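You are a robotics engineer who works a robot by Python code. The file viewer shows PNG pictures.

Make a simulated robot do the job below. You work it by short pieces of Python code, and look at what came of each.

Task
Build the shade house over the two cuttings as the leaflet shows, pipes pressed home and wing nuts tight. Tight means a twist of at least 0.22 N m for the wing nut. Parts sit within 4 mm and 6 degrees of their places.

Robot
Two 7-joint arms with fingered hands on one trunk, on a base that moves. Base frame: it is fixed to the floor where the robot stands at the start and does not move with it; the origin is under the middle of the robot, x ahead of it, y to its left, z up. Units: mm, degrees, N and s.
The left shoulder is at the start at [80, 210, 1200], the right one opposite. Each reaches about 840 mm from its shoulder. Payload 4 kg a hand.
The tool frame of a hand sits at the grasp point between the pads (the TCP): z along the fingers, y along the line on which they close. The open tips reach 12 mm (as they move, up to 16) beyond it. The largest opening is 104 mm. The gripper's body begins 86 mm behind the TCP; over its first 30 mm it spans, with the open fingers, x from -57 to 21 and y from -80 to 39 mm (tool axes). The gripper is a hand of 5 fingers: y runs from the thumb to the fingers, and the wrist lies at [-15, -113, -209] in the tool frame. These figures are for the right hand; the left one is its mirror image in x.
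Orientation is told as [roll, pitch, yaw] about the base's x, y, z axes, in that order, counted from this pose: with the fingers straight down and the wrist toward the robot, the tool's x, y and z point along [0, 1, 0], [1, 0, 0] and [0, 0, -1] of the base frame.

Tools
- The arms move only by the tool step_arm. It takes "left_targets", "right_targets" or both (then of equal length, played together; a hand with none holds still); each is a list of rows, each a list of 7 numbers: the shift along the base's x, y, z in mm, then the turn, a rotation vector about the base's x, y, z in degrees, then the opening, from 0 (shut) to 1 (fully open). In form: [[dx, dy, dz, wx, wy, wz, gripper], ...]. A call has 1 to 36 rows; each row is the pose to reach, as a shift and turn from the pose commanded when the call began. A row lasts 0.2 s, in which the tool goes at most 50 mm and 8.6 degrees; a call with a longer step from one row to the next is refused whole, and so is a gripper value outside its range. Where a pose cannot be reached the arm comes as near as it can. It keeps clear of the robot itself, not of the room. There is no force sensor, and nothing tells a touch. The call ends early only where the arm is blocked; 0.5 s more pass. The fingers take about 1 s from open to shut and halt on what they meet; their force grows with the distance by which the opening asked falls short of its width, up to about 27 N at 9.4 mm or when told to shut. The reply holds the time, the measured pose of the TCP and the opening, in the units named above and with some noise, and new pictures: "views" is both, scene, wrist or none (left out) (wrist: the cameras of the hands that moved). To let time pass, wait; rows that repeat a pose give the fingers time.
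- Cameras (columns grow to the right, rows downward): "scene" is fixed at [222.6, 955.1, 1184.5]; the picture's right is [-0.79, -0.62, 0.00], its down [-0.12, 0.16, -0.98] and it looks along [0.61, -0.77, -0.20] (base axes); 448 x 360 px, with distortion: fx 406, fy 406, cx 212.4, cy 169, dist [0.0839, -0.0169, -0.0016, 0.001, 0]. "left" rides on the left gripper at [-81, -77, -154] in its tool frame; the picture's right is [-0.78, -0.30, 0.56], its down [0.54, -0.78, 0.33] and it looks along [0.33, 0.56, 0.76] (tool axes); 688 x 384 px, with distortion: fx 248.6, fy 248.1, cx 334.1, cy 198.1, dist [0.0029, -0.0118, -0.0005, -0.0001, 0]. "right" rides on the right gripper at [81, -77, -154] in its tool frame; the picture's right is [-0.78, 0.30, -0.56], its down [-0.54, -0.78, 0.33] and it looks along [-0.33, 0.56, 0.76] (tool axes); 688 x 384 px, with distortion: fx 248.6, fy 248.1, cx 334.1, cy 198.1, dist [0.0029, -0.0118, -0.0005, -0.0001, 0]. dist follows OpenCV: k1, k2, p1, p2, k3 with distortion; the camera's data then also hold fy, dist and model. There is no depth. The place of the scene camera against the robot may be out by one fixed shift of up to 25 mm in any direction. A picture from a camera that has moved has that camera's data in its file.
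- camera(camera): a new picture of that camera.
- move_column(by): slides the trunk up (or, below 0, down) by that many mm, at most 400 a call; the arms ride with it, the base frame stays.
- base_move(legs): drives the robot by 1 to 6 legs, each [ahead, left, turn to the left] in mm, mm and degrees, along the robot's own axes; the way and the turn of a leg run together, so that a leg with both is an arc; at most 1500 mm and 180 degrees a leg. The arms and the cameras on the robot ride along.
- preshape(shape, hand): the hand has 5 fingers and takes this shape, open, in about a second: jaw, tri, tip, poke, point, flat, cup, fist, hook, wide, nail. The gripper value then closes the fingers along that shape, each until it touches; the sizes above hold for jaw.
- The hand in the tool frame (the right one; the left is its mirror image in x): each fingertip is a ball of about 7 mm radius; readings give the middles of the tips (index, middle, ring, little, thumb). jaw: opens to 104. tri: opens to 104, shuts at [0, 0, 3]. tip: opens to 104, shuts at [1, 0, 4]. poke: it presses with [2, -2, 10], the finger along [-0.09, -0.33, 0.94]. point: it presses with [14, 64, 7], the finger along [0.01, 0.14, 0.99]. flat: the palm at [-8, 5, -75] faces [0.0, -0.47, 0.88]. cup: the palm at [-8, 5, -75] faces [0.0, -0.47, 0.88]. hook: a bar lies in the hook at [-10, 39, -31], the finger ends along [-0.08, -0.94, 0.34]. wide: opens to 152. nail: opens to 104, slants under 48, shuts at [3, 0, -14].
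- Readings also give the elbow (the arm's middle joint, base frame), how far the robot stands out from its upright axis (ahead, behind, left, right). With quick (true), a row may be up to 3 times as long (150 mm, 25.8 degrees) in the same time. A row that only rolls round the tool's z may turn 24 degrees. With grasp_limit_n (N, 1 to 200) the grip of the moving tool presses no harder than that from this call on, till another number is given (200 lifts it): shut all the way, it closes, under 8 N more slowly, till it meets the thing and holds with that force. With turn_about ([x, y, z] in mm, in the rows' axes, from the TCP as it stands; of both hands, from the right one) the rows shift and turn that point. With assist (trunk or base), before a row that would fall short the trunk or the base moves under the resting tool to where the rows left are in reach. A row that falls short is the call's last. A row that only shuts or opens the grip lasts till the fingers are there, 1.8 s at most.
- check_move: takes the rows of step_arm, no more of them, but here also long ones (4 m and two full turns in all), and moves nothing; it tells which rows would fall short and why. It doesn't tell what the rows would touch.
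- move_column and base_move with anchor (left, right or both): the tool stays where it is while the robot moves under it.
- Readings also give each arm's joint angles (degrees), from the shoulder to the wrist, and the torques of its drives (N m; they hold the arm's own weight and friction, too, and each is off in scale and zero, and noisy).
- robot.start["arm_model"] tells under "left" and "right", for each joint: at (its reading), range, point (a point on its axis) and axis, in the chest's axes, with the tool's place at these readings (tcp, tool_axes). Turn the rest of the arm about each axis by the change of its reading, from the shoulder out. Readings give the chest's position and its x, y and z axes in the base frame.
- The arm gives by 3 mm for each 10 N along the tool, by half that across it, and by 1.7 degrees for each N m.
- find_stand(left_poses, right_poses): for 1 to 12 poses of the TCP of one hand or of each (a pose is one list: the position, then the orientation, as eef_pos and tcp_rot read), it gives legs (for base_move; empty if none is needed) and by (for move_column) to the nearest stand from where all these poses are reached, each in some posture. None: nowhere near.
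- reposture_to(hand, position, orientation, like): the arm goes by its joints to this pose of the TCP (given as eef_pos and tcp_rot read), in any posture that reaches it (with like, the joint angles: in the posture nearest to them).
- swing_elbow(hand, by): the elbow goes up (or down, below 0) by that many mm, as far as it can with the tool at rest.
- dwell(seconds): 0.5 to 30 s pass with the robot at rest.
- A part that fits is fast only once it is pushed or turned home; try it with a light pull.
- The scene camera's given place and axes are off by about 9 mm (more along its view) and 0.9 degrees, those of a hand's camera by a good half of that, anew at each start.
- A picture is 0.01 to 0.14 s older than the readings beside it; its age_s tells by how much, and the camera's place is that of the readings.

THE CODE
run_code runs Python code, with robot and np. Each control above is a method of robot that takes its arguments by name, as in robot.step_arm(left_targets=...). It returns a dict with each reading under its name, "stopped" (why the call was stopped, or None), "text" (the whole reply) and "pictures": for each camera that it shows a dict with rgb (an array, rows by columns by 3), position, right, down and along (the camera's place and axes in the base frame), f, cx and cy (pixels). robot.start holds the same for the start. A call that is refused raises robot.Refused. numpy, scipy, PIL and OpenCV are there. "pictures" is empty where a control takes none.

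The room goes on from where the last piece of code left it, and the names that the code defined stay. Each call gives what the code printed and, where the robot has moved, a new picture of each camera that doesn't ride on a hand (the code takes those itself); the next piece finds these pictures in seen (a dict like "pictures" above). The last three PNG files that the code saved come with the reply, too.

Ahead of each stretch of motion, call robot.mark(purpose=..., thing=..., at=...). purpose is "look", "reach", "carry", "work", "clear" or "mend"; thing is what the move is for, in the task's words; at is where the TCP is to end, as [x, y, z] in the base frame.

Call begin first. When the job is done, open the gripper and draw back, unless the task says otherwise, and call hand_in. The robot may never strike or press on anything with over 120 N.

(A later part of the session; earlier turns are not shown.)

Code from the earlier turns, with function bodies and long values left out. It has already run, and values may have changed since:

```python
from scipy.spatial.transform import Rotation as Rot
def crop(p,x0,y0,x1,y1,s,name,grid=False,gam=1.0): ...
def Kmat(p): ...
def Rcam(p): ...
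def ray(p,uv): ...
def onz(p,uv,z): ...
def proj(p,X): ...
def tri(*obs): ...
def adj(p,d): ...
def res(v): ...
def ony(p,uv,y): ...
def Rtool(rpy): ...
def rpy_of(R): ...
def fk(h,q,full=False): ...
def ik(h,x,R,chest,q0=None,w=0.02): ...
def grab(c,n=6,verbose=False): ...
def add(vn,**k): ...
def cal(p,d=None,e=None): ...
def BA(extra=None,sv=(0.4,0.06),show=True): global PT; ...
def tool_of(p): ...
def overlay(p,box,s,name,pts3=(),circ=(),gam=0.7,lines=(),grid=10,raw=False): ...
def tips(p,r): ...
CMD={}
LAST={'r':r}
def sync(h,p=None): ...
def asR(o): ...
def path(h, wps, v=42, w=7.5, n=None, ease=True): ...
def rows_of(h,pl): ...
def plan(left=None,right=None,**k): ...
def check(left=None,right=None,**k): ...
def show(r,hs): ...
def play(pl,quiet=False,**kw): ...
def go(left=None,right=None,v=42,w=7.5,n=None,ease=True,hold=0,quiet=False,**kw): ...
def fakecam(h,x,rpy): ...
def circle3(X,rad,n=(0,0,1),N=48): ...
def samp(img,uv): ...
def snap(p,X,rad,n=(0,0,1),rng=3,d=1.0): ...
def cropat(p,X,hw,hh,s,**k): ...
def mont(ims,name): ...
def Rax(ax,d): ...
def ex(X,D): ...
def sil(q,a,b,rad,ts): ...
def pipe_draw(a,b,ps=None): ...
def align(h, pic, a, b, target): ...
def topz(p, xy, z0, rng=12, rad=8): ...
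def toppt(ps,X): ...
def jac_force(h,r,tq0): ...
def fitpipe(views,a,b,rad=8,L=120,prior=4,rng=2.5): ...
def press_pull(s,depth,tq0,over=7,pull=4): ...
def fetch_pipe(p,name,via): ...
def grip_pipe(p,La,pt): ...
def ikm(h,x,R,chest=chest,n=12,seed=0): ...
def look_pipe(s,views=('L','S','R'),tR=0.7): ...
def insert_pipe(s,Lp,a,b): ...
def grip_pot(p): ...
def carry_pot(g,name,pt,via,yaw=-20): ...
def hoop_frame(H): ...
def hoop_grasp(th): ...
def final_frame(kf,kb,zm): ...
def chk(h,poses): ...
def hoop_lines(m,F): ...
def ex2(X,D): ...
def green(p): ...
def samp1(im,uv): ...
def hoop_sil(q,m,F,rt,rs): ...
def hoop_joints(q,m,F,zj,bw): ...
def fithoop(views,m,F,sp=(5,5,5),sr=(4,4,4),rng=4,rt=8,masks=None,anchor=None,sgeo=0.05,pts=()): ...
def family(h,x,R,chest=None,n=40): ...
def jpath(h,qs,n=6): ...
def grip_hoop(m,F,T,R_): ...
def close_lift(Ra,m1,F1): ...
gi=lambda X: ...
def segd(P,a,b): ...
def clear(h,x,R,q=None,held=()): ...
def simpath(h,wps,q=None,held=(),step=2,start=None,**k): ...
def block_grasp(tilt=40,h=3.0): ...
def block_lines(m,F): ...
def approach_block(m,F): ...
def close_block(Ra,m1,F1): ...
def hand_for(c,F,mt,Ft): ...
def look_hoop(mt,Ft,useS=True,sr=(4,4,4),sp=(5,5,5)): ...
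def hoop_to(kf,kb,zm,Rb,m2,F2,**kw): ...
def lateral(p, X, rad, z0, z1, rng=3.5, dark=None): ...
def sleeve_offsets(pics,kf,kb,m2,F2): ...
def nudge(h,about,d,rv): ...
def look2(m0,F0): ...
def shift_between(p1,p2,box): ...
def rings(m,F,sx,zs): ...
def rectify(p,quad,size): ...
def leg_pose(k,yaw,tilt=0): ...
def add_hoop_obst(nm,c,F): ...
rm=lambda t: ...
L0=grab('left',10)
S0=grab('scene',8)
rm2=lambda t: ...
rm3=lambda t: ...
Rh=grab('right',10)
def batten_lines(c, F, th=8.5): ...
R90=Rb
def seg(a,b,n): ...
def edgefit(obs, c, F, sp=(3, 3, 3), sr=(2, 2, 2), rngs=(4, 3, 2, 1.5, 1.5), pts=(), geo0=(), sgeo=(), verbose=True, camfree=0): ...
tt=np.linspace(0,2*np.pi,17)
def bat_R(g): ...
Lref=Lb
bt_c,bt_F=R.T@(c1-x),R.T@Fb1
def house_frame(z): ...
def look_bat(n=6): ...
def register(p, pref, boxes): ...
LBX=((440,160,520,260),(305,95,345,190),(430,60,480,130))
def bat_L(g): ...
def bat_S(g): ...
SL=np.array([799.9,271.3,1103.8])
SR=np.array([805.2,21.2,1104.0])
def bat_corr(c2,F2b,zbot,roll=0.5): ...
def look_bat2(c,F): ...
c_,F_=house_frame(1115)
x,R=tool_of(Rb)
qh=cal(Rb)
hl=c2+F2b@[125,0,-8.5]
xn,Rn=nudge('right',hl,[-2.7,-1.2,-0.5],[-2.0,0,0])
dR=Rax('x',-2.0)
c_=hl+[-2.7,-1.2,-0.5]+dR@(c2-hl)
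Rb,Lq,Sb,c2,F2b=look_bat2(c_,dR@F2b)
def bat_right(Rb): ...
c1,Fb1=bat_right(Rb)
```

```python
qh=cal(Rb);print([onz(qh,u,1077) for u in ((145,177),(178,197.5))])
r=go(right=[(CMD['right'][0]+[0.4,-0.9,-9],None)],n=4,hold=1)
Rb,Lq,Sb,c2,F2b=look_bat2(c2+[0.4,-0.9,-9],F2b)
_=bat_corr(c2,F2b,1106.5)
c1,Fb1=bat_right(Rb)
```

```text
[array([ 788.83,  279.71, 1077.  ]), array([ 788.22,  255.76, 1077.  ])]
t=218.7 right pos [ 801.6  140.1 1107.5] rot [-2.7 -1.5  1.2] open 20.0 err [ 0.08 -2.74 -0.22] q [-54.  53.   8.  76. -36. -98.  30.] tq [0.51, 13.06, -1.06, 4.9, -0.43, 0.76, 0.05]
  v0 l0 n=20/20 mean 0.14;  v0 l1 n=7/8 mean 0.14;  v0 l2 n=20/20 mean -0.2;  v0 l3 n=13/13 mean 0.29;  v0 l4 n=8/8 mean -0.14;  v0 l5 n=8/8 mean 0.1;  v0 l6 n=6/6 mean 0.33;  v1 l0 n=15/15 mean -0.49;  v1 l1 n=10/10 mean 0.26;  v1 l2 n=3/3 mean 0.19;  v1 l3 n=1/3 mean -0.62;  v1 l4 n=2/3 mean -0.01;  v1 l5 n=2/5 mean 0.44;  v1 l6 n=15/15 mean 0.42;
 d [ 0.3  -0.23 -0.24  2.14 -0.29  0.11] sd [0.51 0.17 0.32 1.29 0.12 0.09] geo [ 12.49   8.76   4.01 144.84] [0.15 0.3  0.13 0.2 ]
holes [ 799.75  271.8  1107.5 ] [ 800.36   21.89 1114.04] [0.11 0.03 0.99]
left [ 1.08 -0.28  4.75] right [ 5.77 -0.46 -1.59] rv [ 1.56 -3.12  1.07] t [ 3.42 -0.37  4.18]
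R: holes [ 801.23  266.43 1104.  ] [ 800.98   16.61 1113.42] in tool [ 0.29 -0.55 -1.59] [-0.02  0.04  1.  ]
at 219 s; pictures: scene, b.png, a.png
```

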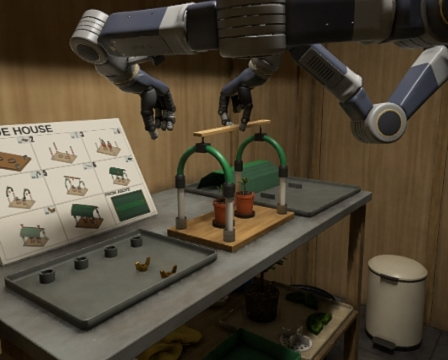

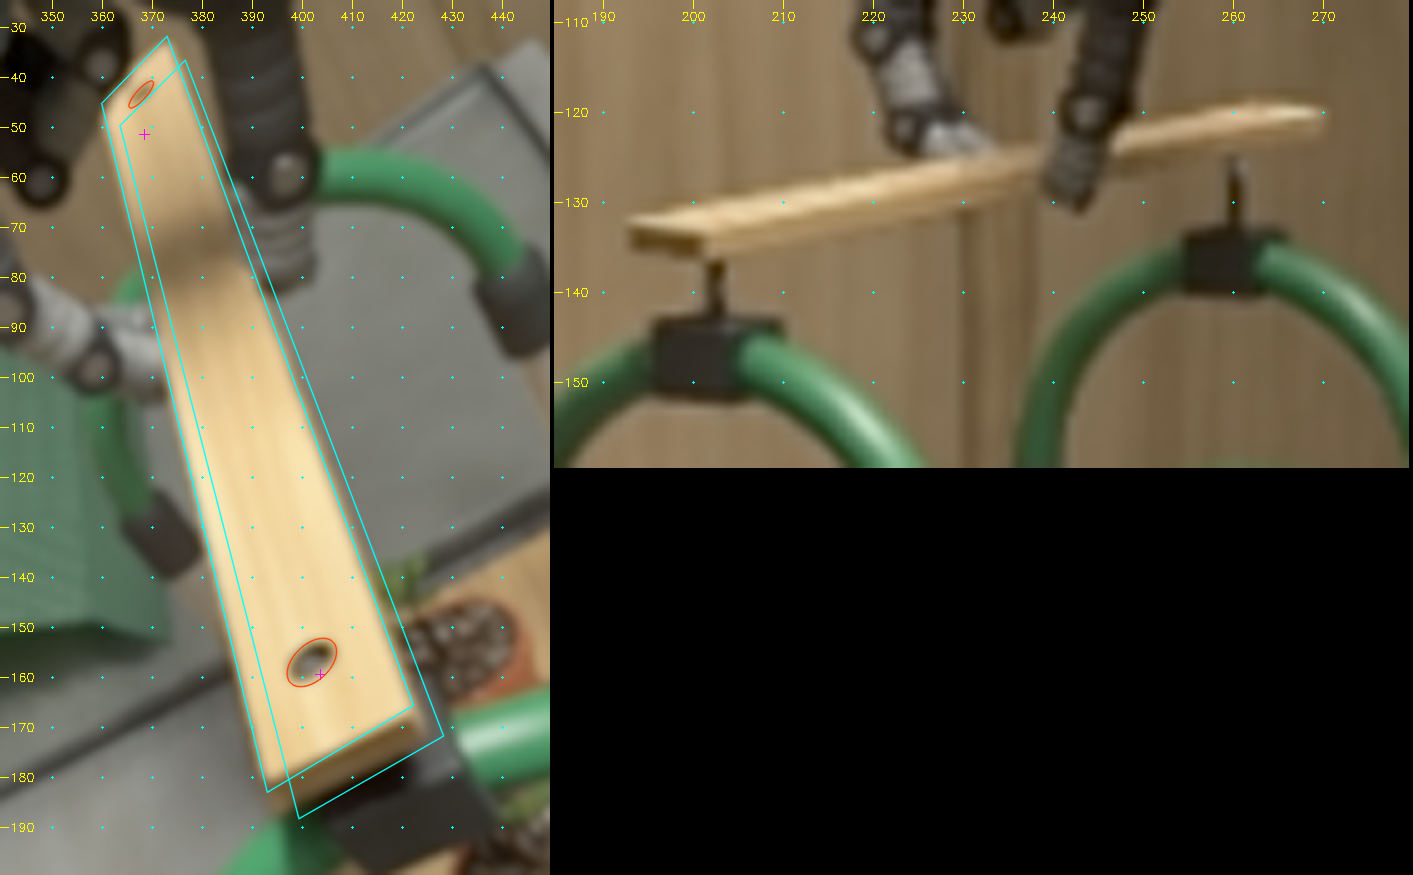

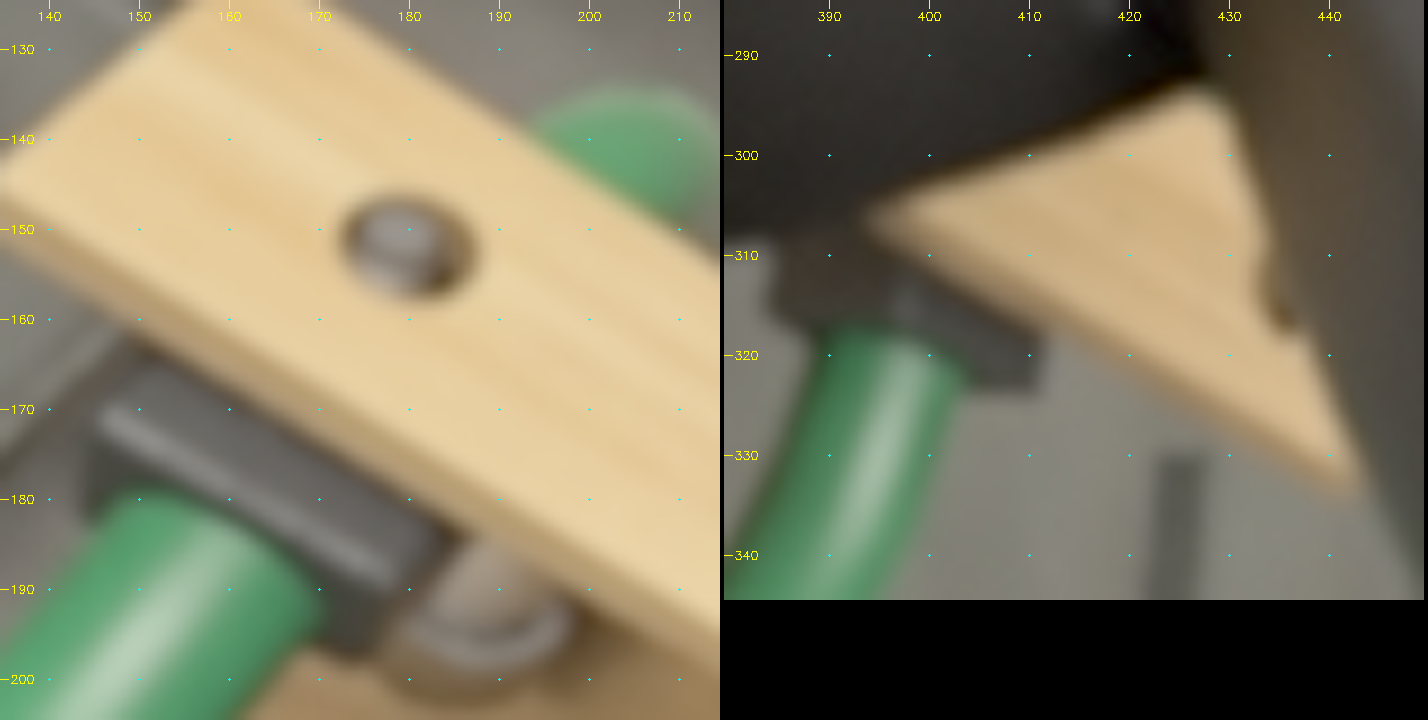

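```python
def bat_L(g):
    w,th,rh,L=g
    return [seg([L-3,-w,0],[20,-w,0],20),seg([L,w-2,0],[L,-w+2,0],8),seg([L-3,w,0],[25,w,0],20),seg([-60,w,0],[-138,w,0],8),seg([-70,-w,0],[-138,-w,0],8),seg([-L,w-3,0],[-L,-w+3,0],6)]
def look_bat2(c,F):
    Rb=grab('right',4);Lb=grab('left',6);Sb=grab('scene',6);Lq=register(Lb,Lref,LBX[1:])
    n=np.cross([0,0,1.],F[:,0]);n/=np.linalg.norm(n);F=np.array([F[:,0],n,np.cross(F[:,0],n)]).T
    c2,F2b,g=edgefit([(Lq,bat_L),(Sb,bat_S)],c,F,sp=(4,4,4),sr=(0.7,1.5,2),geo0=(12.15,8.7,4.1,144.9),sgeo=(0.1,0.3,0.1,0.2),rngs=(3,2,1.5,1.2,1.2),verbose=False)
    print('holes',c2+125*F2b[:,0],c2-125*F2b[:,0],F2b[:,2])
    k=batten_lines(c2,F2b,g[1]);k['pts3']=[SL,SR]
    mont([overlay(Lq,(340,25,450,200),5,None,gam=0.7,**k),overlay(Sb,(185,108,280,160),9,None,gam=0.7)],'b.png')
    mont([crop(Rb,135,125,215,205,9,None,grid=10,gam=0.6),crop(Rb,380,285,450,345,10,None,grid=10,gam=0.6)],'a.png')
    return Rb,Lq,Sb,c2,F2b
hl=c2+F2b@[125,0,-4]
xn,Rn=nudge('right',hl,[0,-0.3,0],[0,0,1.05])
r=go(right=[(xn,Rn)],n=4,hold=1)
dR=Rax('z',1.05)
Rb,Lq,Sb,c2,F2b=look_bat2(hl+dR@(c2-hl),dR@F2b)
_=bat_corr(c2,F2b,1106.5)
c1,Fb1=bat_right(Rb)
```

```text
t=219.8 right pos [ 803.8  140.5 1108. ] rot [-2.8 -1.5  1.6] open 20.0 err [-0.08 -2.1   0.28] q [-54.  54.   8.  75. -35. -98.  30.] tq [0.03, 13.71, -1.1, 4.78, -0.51, 0.72, 0.11]
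holes [ 800.04  272.58 1108.44] [ 803.18   22.66 1114.33] [0.07 0.02 1.  ]
left [ 0.44 -1.07  3.84] right [ 2.59 -1.26 -1.85] rv [ 1.39 -1.94  0.49] t [ 1.52 -1.16  3.59]
R: holes [ 801.29  267.78 1103.51] [ 803.02   17.97 1113.06] in tool [ 0.28 -0.52 -1.58] [-0.02  0.04  1.  ]
at 220 s; pictures: scene, b.png, a.png
```

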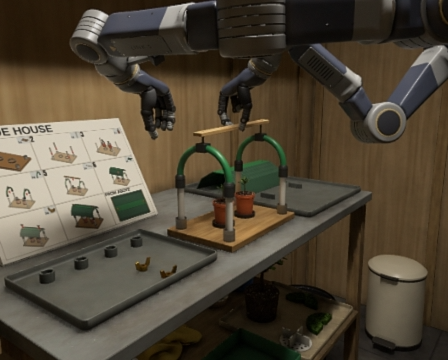

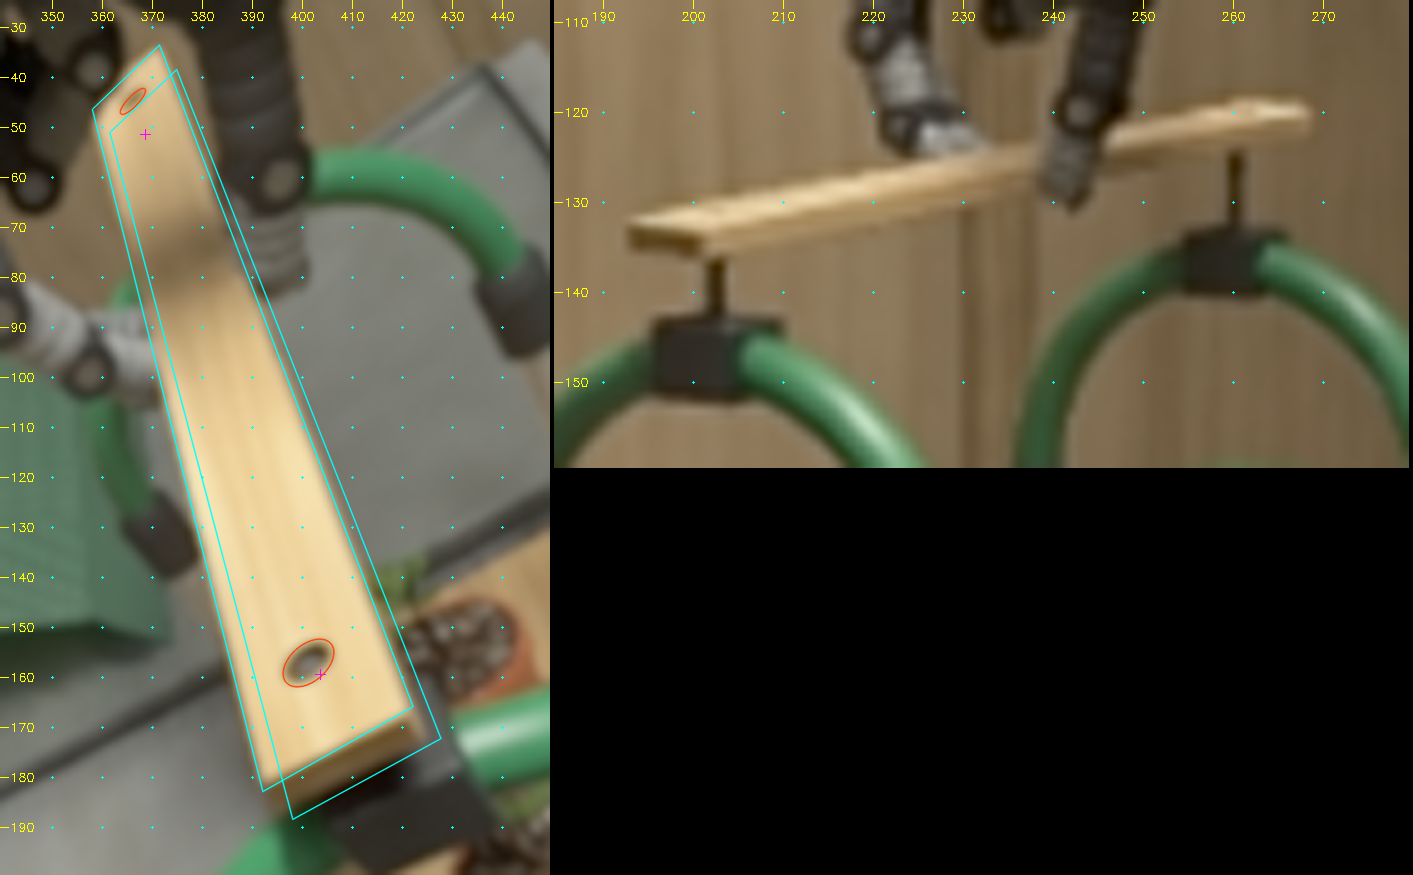

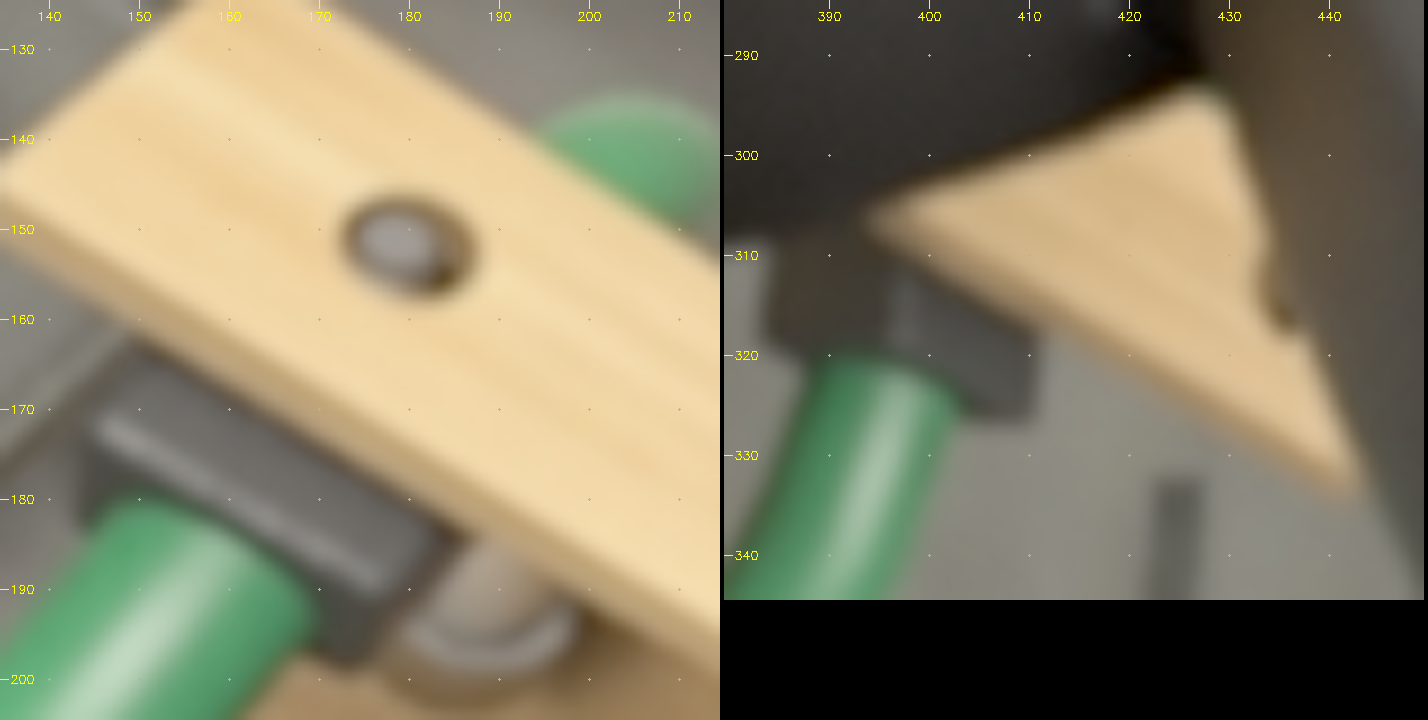

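```python
hl=c2+F2b@[125,0,-4]
x1,R1_=nudge('right',hl,[0,0,0],[0,0,0.47])
x2,R2_=nudge('right',hl,[0,0,-1],[2.0,0,0.47])
pl={'right':[(x1,R1_,0.12)]*3}
sv=CMD['right'];CMD['right']=[x1,R1_,0.12];pl['right']+=path('right',[(x2,R2_)],n=4)+[(x2,R2_,0.12)];CMD['right']=sv
r=play(pl)
dR=Rot.from_rotvec(np.radians([1.6,0,0.47])).as_matrix()
Rb,Lq,Sb,c2,F2b=look_bat2(hl+dR@(c2-hl),dR@F2b)
_=bat_corr(c2,F2b,1106.5)
c1,Fb1=bat_right(Rb)
```

```text
t=221.5 right pos [ 803.7  140.9 1101.1] rot [-1.1 -1.7  2.3] open 20.0 err [-1.25 -1.7  -1.09] q [-54.  52.   9.  77. -34. -96.  30.] tq [-0.19, 12.82, -1.06, 4.8, -0.42, 0.72, 0.1]
holes [ 797.82  269.77 1102.99] [ 808.48   20.13 1111.04] [0.01 0.03 1.  ]
left [2.13 1.81 9.31] right [-3.23  1.35  1.45] rv [ 1.85 -0.14 -1.23] t [-0.55  1.58  7.98]
R: holes [ 797.62  267.8  1101.84] [ 808.46   18.05 1104.82] in tool [-0.15 -1.73 -1.64] [-0.01  0.01  1.  ]
at 222 s; pictures: scene, b.png, a.png
```

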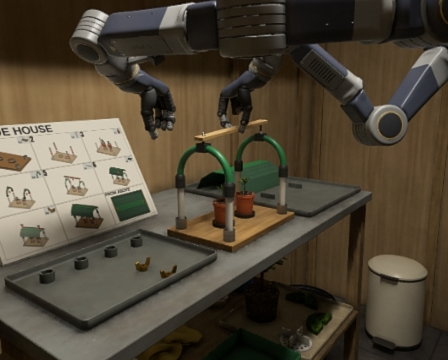

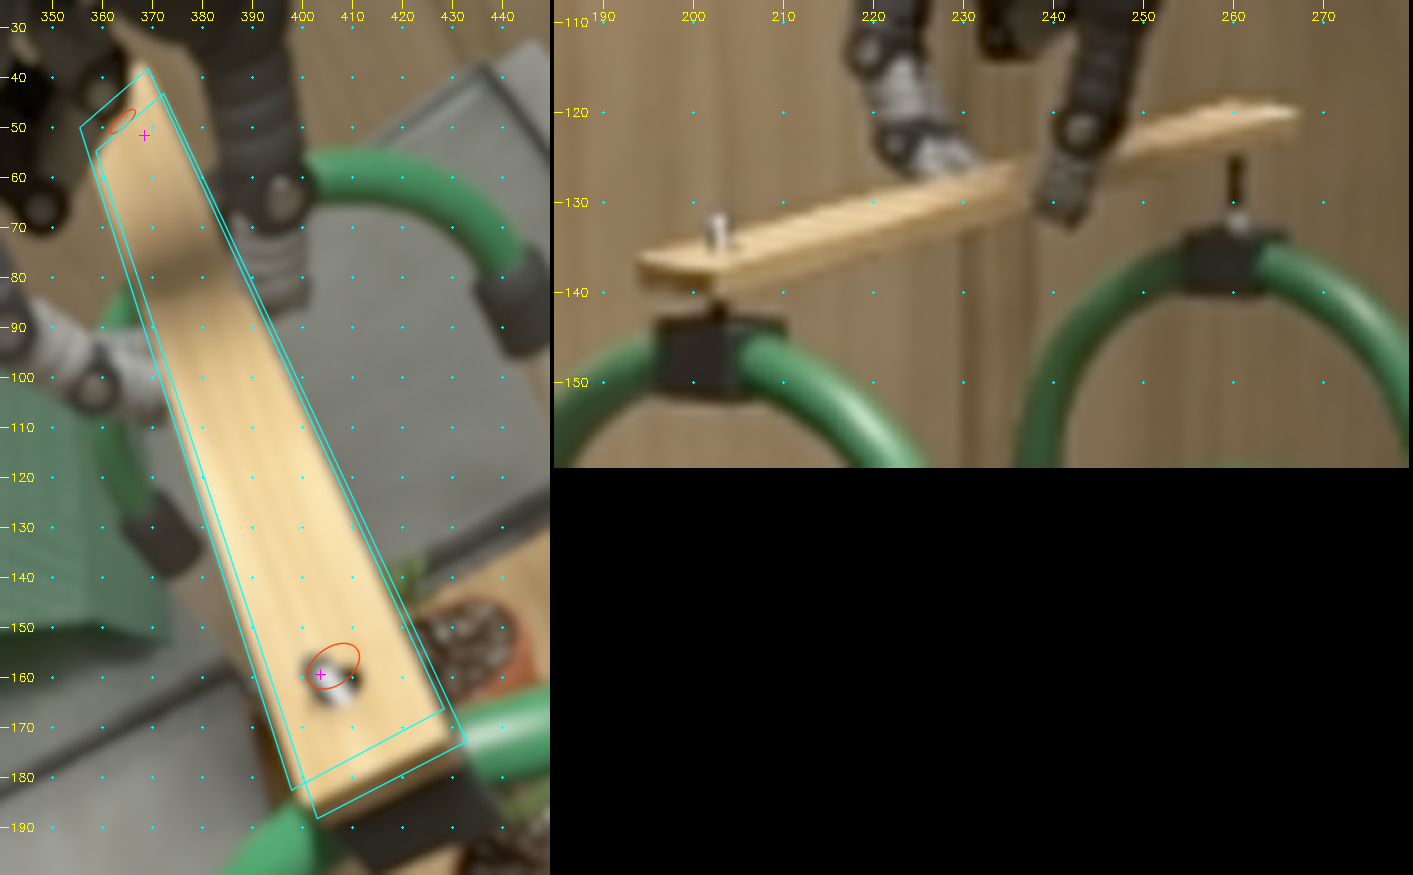

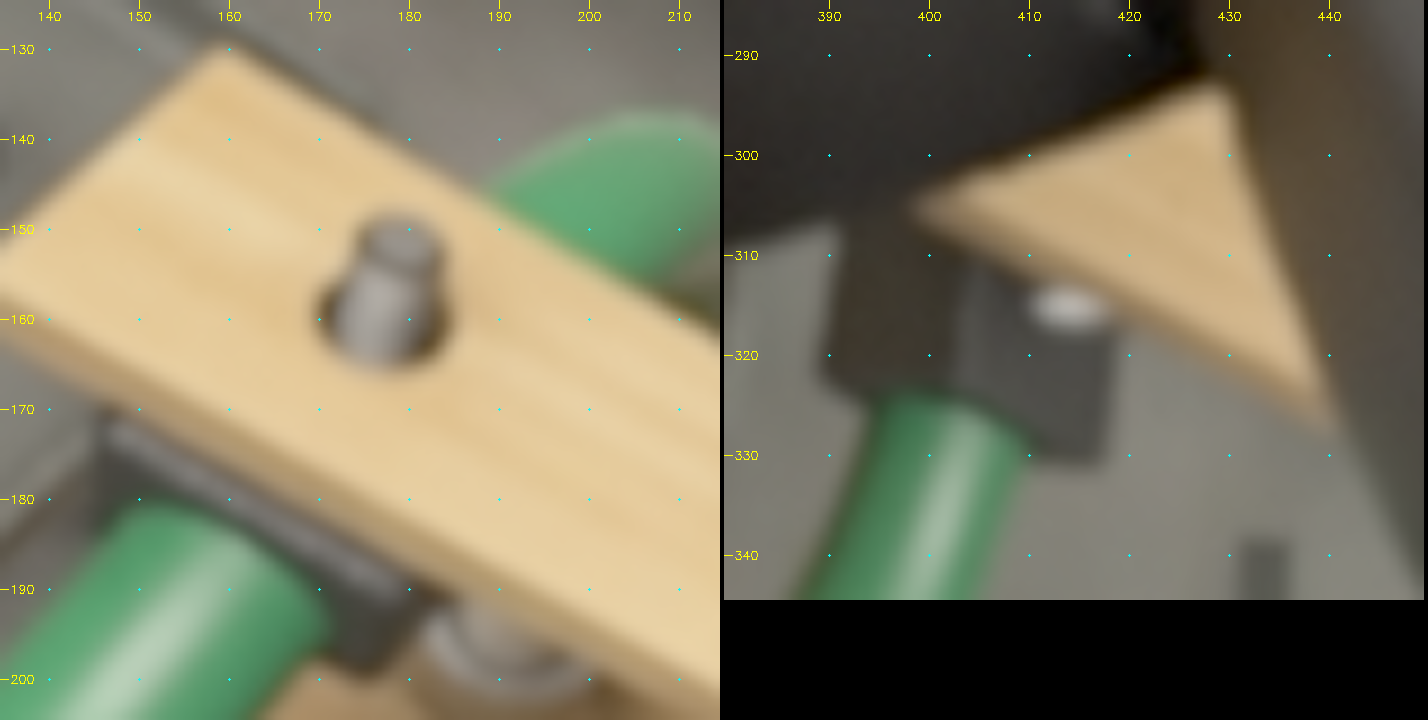

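```python
def frame_from(hl,hr):
    hl=np.array(hl,float);hr=np.array(hr,float);d=(hl-hr)/np.linalg.norm(hl-hr);n=np.cross([0,0,1.],d);n/=np.linalg.norm(n);return (hl+hr)/2,np.array([d,n,np.cross(d,n)]).T
def bat_L(g):
    w,th,rh,L=g
    return [seg([L-3,-w,0],[20,-w,0],20),seg([L,w-2,0],[L,-w+2,0],8),seg([L-3,w,0],[25,w,0],20),seg([-60,w,0],[-138,w,0],8),seg([-70,-w,0],[-100,-w,0],5),seg([-L,w-1,0],[-L,4,0],3)]
c_,F_=frame_from([799.5,271,1097],[808,21.5,1112.5])
c2,F2b,g=edgefit([(Lq,bat_L),(Sb,bat_S)],c_,F_,sp=(4,4,4),sr=(0.7,1.5,2),geo0=(12.15,8.7,4.1,144.9),sgeo=(0.1,0.3,0.1,0.2),rngs=(3,2,1.5,1.2,1.2))
print('holes',c2+125*F2b[:,0],c2-125*F2b[:,0],F2b[:,2])
k=batten_lines(c2,F2b,g[1]);k['pts3']=[SL,SR]
mont([overlay(Lq,(340,25,450,200),5,None,gam=0.7,**k),overlay(Sb,(185,108,280,160),9,None,gam=0.7,**k)],'b.png')
c_,F_=frame_from([799.5,267,1094],[808,17.5,1110])
c1,Fb1,g=edgefit([(Rb,bat_R)],c_,F_,sp=(3,3,3),sr=(1.5,0.5,2),geo0=(12.1,8.5,4.1,144.9),sgeo=(0.05,0.1,0.05,0.1))
print('R holes',c1+125*Fb1[:,0],c1-125*Fb1[:,0])
qh=cal(Rb);print('right stud base',[onz(qh,(411.5,314.8),z) for z in (1077,1079)],'left tip',[onz(qh,(179,151.3),z) for z in (1101,1103)])
k=batten_lines(c1,Fb1);k['lines']+=[np.array([[807,18,1078],[807,18,1103]])]
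overlay(Rb,(380,285,460,345),14,'a.png',gam=0.6,**k)
```

```text
v0 l0 n=20/20 mean 0.01;  v0 l1 n=8/8 mean -0.11;  v0 l2 n=20/20 mean -0.07;  v0 l3 n=8/8 mean -0.17;  v0 l4 n=5/5 mean -0.02;  v0 l5 n=2/3 mean -0.02;  v1 l0 n=14/15 mean 0.02;  v1 l1 n=9/10 mean 0.17;  v1 l2 n=3/3 mean -0.42;  v1 l3 n=3/3 mean -0.43;  v1 l4 n=3/3 mean -1.03;  v1 l5 n=5/5 mean -0.4;  v1 l6 n=15/15 mean -0.28;
 d [-3.38 -0.01 -1.01 -1.2   0.29  0.16] sd [0.45 0.15 0.31 1.03 0.14 0.08] geo [ 12.22   8.61   4.1  144.85] [0.09 0.3  0.1  0.21]
holes [ 799.3   267.45 1095.58] [ 808.46   18.18 1112.33] [-0.02  0.07  1.  ]
  v0 l0 n=20/20 mean 0.15;  v0 l1 n=8/8 mean -0.05;  v0 l2 n=20/20 mean 0.08;  v0 l3 n=16/17 mean -0.06;  v0 l4 n=7/8 mean -0.12;  v0 l5 n=3/4 mean 0.2;
 d [ 0.87 -0.53  1.29 -1.09  0.08  0.15] sd [0.46 0.77 1.57 1.1  0.42 0.2 ] geo [ 12.11   8.5    4.1  144.88] [0.05 0.1  0.05 0.1 ]
R holes [ 799.68  267.87 1095.07] [ 808.82   18.57 1111.4 ]
right stud base [array([ 805.78,   18.47, 1077.  ]), array([ 804.82,   20.77, 1079.  ])] left tip [array([ 802.4 ,  269.35, 1101.  ]), array([ 801.34,  268.85, 1103.  ])]
at 222 s; pictures: b.png, a.png
```

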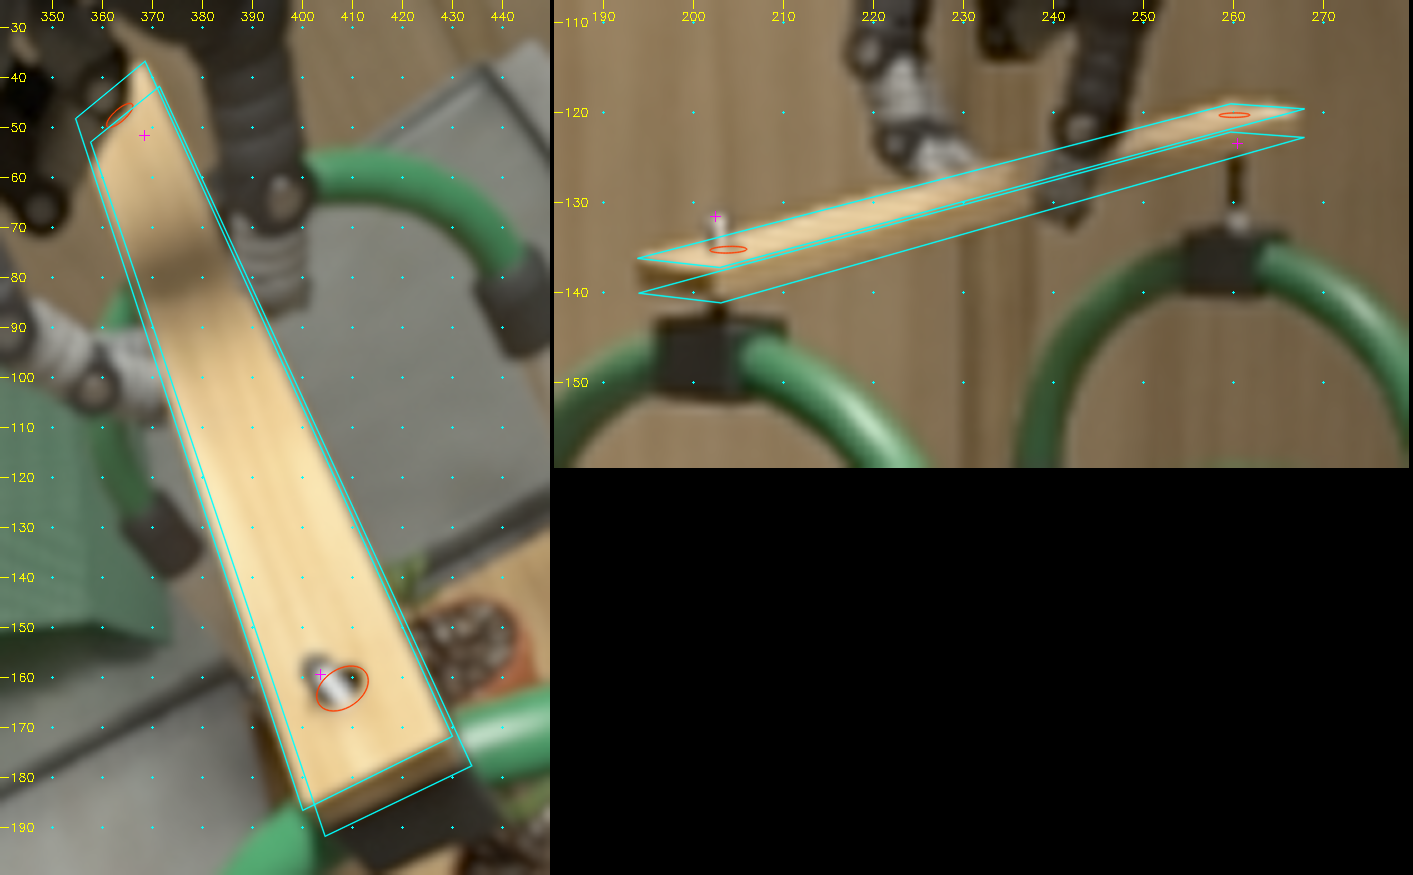

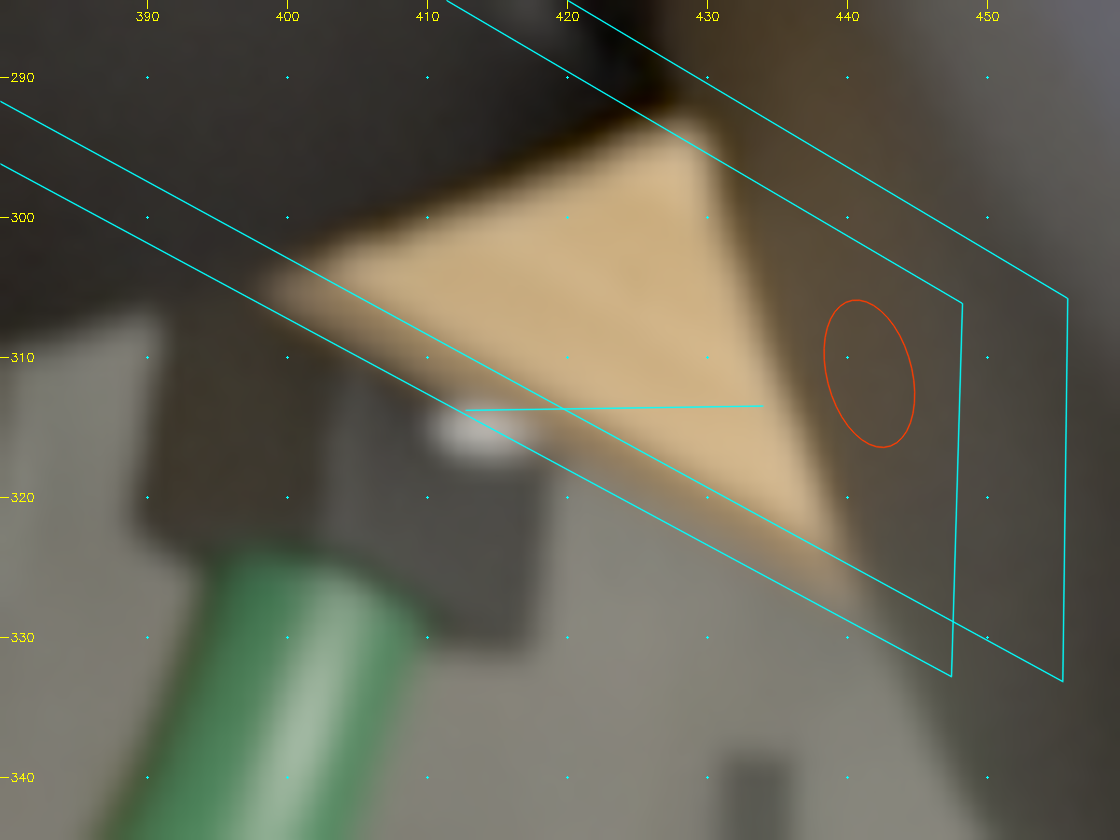

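```python
robot.mark(purpose='mend',thing='ridge batten',at=[802.5,143,1098])
hl=c2+F2b@[125,0,-3]
x1,R1_=nudge('right',hl,[0,0,0],[0,0,-0.85])
R1_=Rax('x',1.5)@R1_
r=go(right=[(x1+[0,0.3,0],R1_)],n=6,ease=False,hold=1)
c_,F_=frame_from([799.5,268,1097],[805.3,18.5,1110])
Rb,Lq,Sb,c2,F2b=look_bat2(c_,F_)
```

```text
t=223.2 right pos [ 802.2  140.9 1102. ] rot [ 0.6 -1.8  1.3] open 20.0 err [-0.9  -1.93 -0.19] q [-54.  51.  10.  78. -33. -96.  31.] tq [0.24, 12.67, -1.45, 4.94, -0.42, 0.64, 0.03]
holes [ 799.17  273.67 1104.47] [ 803.6    23.71 1105.34] [-0.  0.  1.]
at 223 s; pictures: scene, b.png, a.png
```

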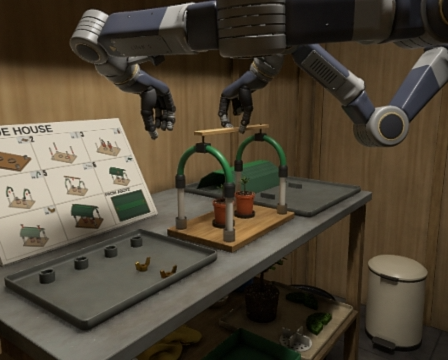

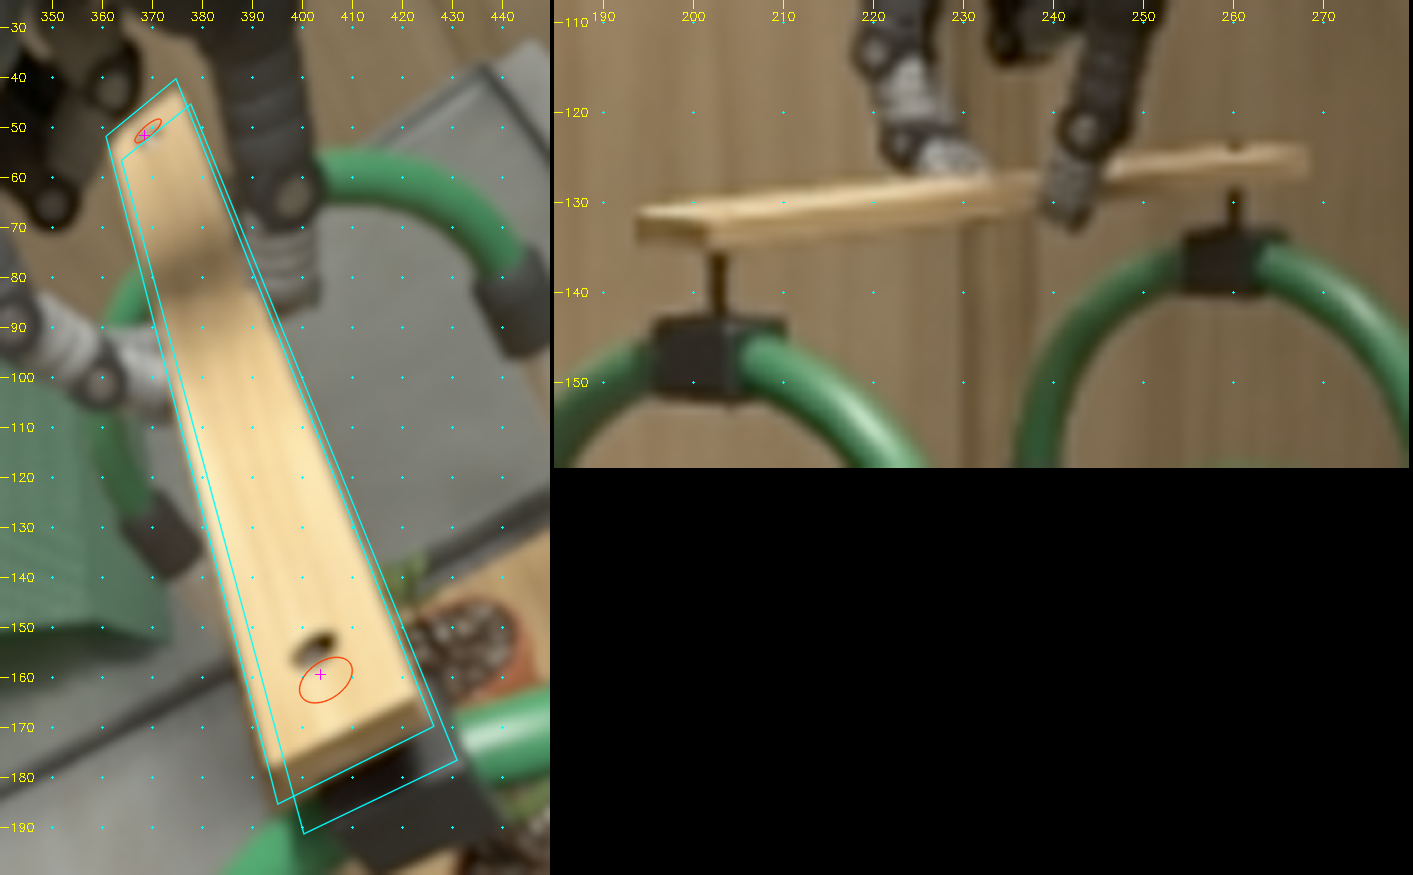

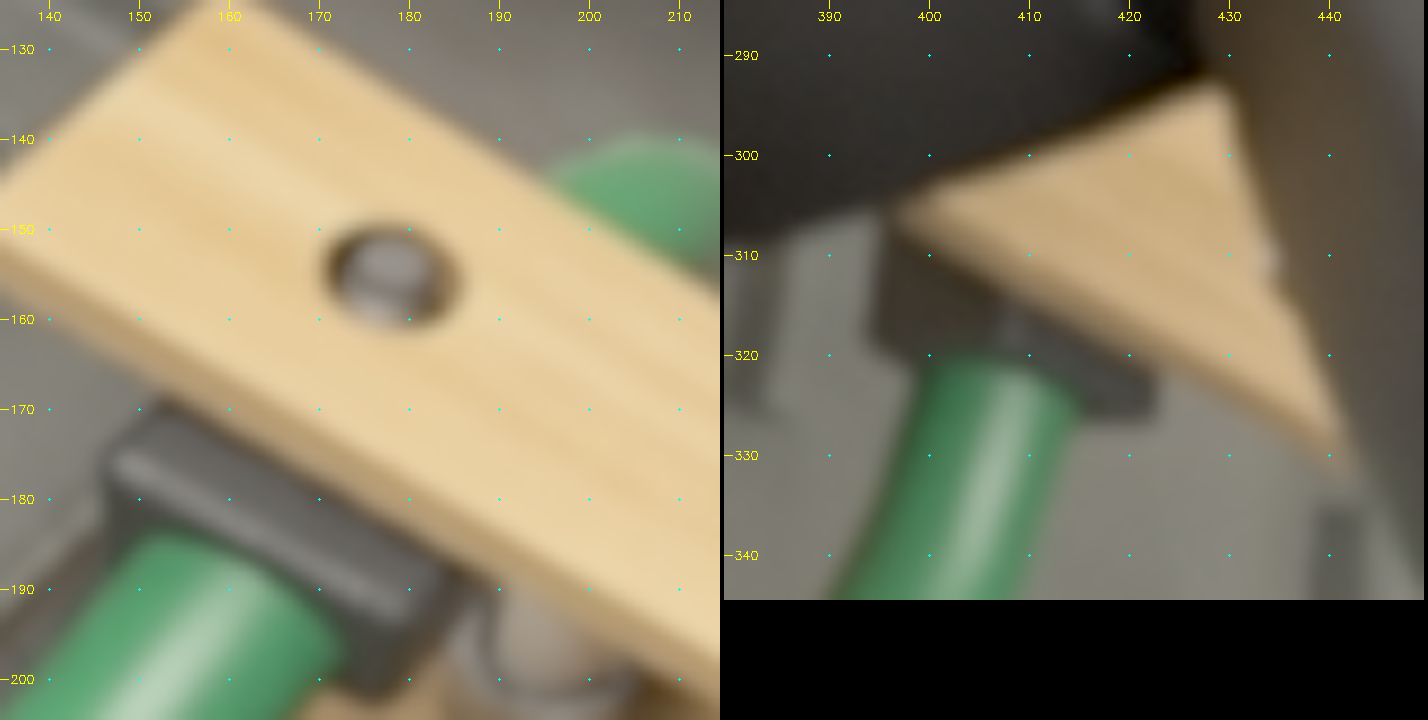

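```python
robot.mark(purpose='carry',thing='ridge batten',at=[802.5,142,1083])
xs=CMD['right'][0]+[0.3,0,-19];Rs_=Rax('x',-0.5)@CMD['right'][1]
r=go(right=[(xs,Rs_)],n=4,hold=1)
Sb=grab('scene',4);Rb=grab('right',2)
mont([overlay(Sb,(185,115,280,165),10,None,gam=0.7),crop(Rb,135,125,215,205,6,None,grid=10,gam=0.6)],'a.png')
```

```text
t=224.3 right pos [ 803.7  140.9 1085.2] rot [ 0.2 -2.1  1.4] open 20.0 err [ 0.3  -1.93  2.01] q [-54.  49.  10.  78. -33. -94.  32.] tq [0.22, 11.37, -0.93, 3.53, -0.23, 0.46, 0.06]
at 224 s; pictures: scene, a.png
```

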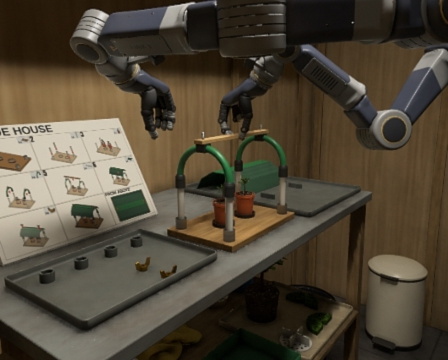

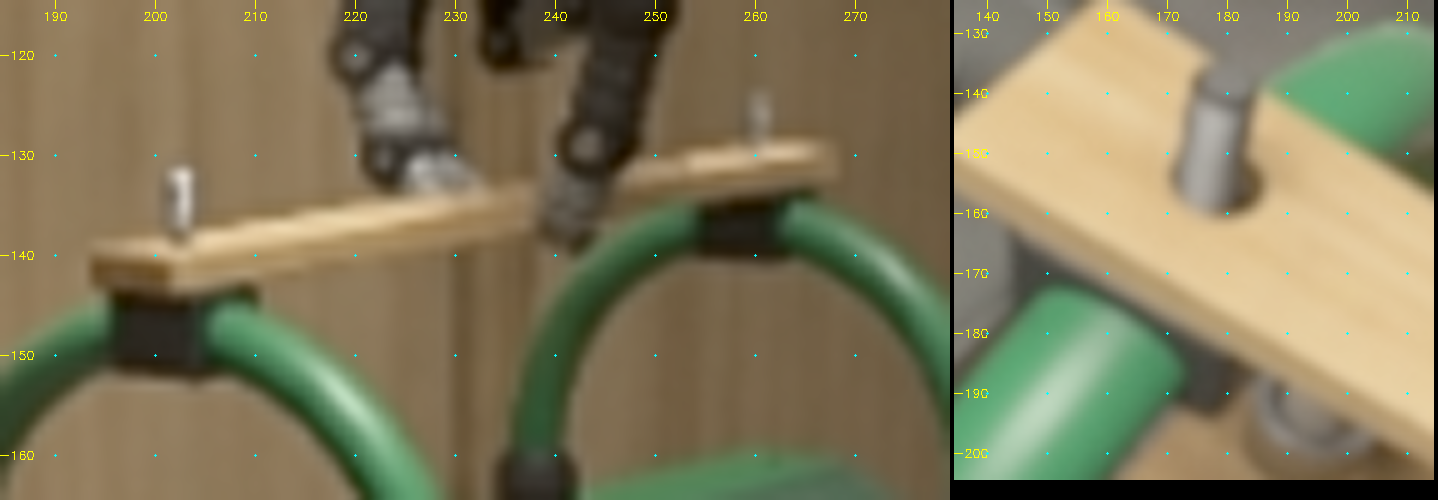

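```python
def roof_sec(g):
    a,kx,kz,ex,ez,L=g[:6]
    return np.array([[-ex,-ez],[-kx,-kz],[-a,0],[a,0],[kx,-kz],[ex,-ez]]),L
# roof frame: origin middle of the ridge's top; x along (to the left hole), y across (toward the robot), z up
def rl(g,i,s0,s1,n):
    P,L=roof_sec(g);return seg([s0,P[i,0],P[i,1]],[s1,P[i,0],P[i,1]],n)
def rg(g,i,sg,n,t0=0.08,t1=0.92):
    P,L=roof_sec(g);A=P[i]*(1-t0)+P[i+1]*t0;B=P[i]*(1-t1)+P[i+1]*t1;return seg([sg*L,A[0],A[1]],[sg*L,B[0],B[1]],n)
def rhole(sg): return np.stack([sg*125+4.1*np.cos(tt),4.1*np.sin(tt),0*tt],1)
def roof_lines(c,F,g):
    P,L=roof_sec(g);Ls=[rl(g,i,-L,L,2) for i in range(6)]+[np.c_[np.full(6,s*L),P] for s in(1,-1)]
    return dict(lines=[c+l@F.T for l in Ls],circ=[(c+F@[s,0,0],4.1,F[:,2]) for s in(125,-125)])
Rh_b=Rh
fRh=lambda g:[rl(g,5,140,-10,20),rl(g,4,140,0,20),rl(g,3,140,-10,20),rl(g,2,140,-20,20),rg(g,4,1,8),rg(g,3,1,8),rg(g,2,1,8)]
fR90=lambda g:[rl(g,4,140,0,20),rl(g,3,140,-20,20),rl(g,2,140,-40,20),rg(g,3,1,8),rg(g,2,1,8)]
fL=lambda g:[rl(g,3,140,-135,20),rl(g,2,140,-135,20),rl(g,4,140,-135,16),rg(g,4,1,6,0.1,0.7),rg(g,3,1,8),rg(g,2,1,8),rg(g,1,1,6),rg(g,2,-1,6),rg(g,3,-1,6),rg(g,4,-1,5),rl(g,5,50,-135,12)]
fS=lambda g:[rg(g,0,1,8),rg(g,1,1,8),rg(g,2,1,5,0.1,0.7),rl(g,2,0,-135,12),rg(g,3,-1,6),rl(g,5,60,-60,8)]
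a_=np.radians(90-1.4);Fr=np.array([[np.cos(a_),np.sin(a_),0],[-np.sin(a_),np.cos(a_),0],[0,0,1]]).T
cr,Fr,gR_=edgefit([(Rh_b,fRh),(R90,fR90),(L0,fL),(S0,fS)],[1026.5,-230,927],Fr,sp=(3,3,3),sr=(0.3,0.2,1.5),geo0=(22,72,30,97,70,145),sgeo=(2,3,3,3,3,2),rngs=(4,3,2,1.5,1.5),pts=[(Rh_b,[125,0,0],(285.8,44.6)),(L0,[125,0,0],(328,149.2))])
print(cr,Fr[:,0],gR_)
k=roof_lines(cr,Fr,gR_)
overlay(Rh_b,(180,0,470,260),4,'a.png',gam=0.7,grid=20,**k)
mont([overlay(L0,(305,85,385,195),7,None,gam=0.6,**k),overlay(S0,(190,150,300,205),8,None,gam=0.6,**k)],'b.png')
overlay(R90,(180,40,430,260),4,'c.png',gam=0.7,grid=20,**k);
```

```text
v0 l0 n=20/20 mean 0.03;  v0 l1 n=20/20 mean 0.42;  v0 l2 n=20/20 mean 0.51;  v0 l3 n=0/20 mean None;  v0 l4 n=8/8 mean -0.12;  v0 l5 n=8/8 mean 0.13;  v0 l6 n=8/8 mean -0.56;  v1 l0 n=20/20 mean -0.59;  v1 l1 n=20/20 mean -0.32;  v1 l2 n=20/20 mean 0.2;  v1 l3 n=8/8 mean 0.27;  v1 l4 n=8/8 mean 0.56;  v2 l0 n=19/20 mean -0.33;  v2 l1 n=19/20 mean -0.28;  v2 l2 n=16/16 mean -0.15;  v2 l3 n=6/6 mean -0.06;  v2 l4 n=8/8 mean -0.5;  v2 l5 n=8/8 mean -0.67;  v2 l6 n=6/6 mean -0.86;  v2 l7 n=6/6 mean -0.1;  v2 l8 n=6/6 mean 0.01;  v2 l9 n=5/5 mean -0.39;  v2 l10 n=11/12 mean -0.32;  v3 l0 n=8/8 mean 0.05;  v3 l1 n=8/8 mean -0.23;  v3 l2 n=5/5 mean -0.53;  v3 l3 n=10/12 mean -0.21;  v3 l4 n=6/6 mean -0.16;  v3 l5 n=8/8 mean 0.01;
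 d [ 0.49 -2.13 -0.56  0.46  0.13 -0.15] sd [0.62 0.52 0.43 0.35 0.13 0.14] geo [ 22.33  72.22  30.85  97.25  72.75 144.75] [0.26 0.54 0.55 0.57 0.85 0.66]
[1028.64 -229.57  926.44] [ 0.03  1.   -0.  ] [ 22.33  72.22  30.85  97.25  72.75 144.75]
at 224 s; pictures: a.png, b.png, c.png
```

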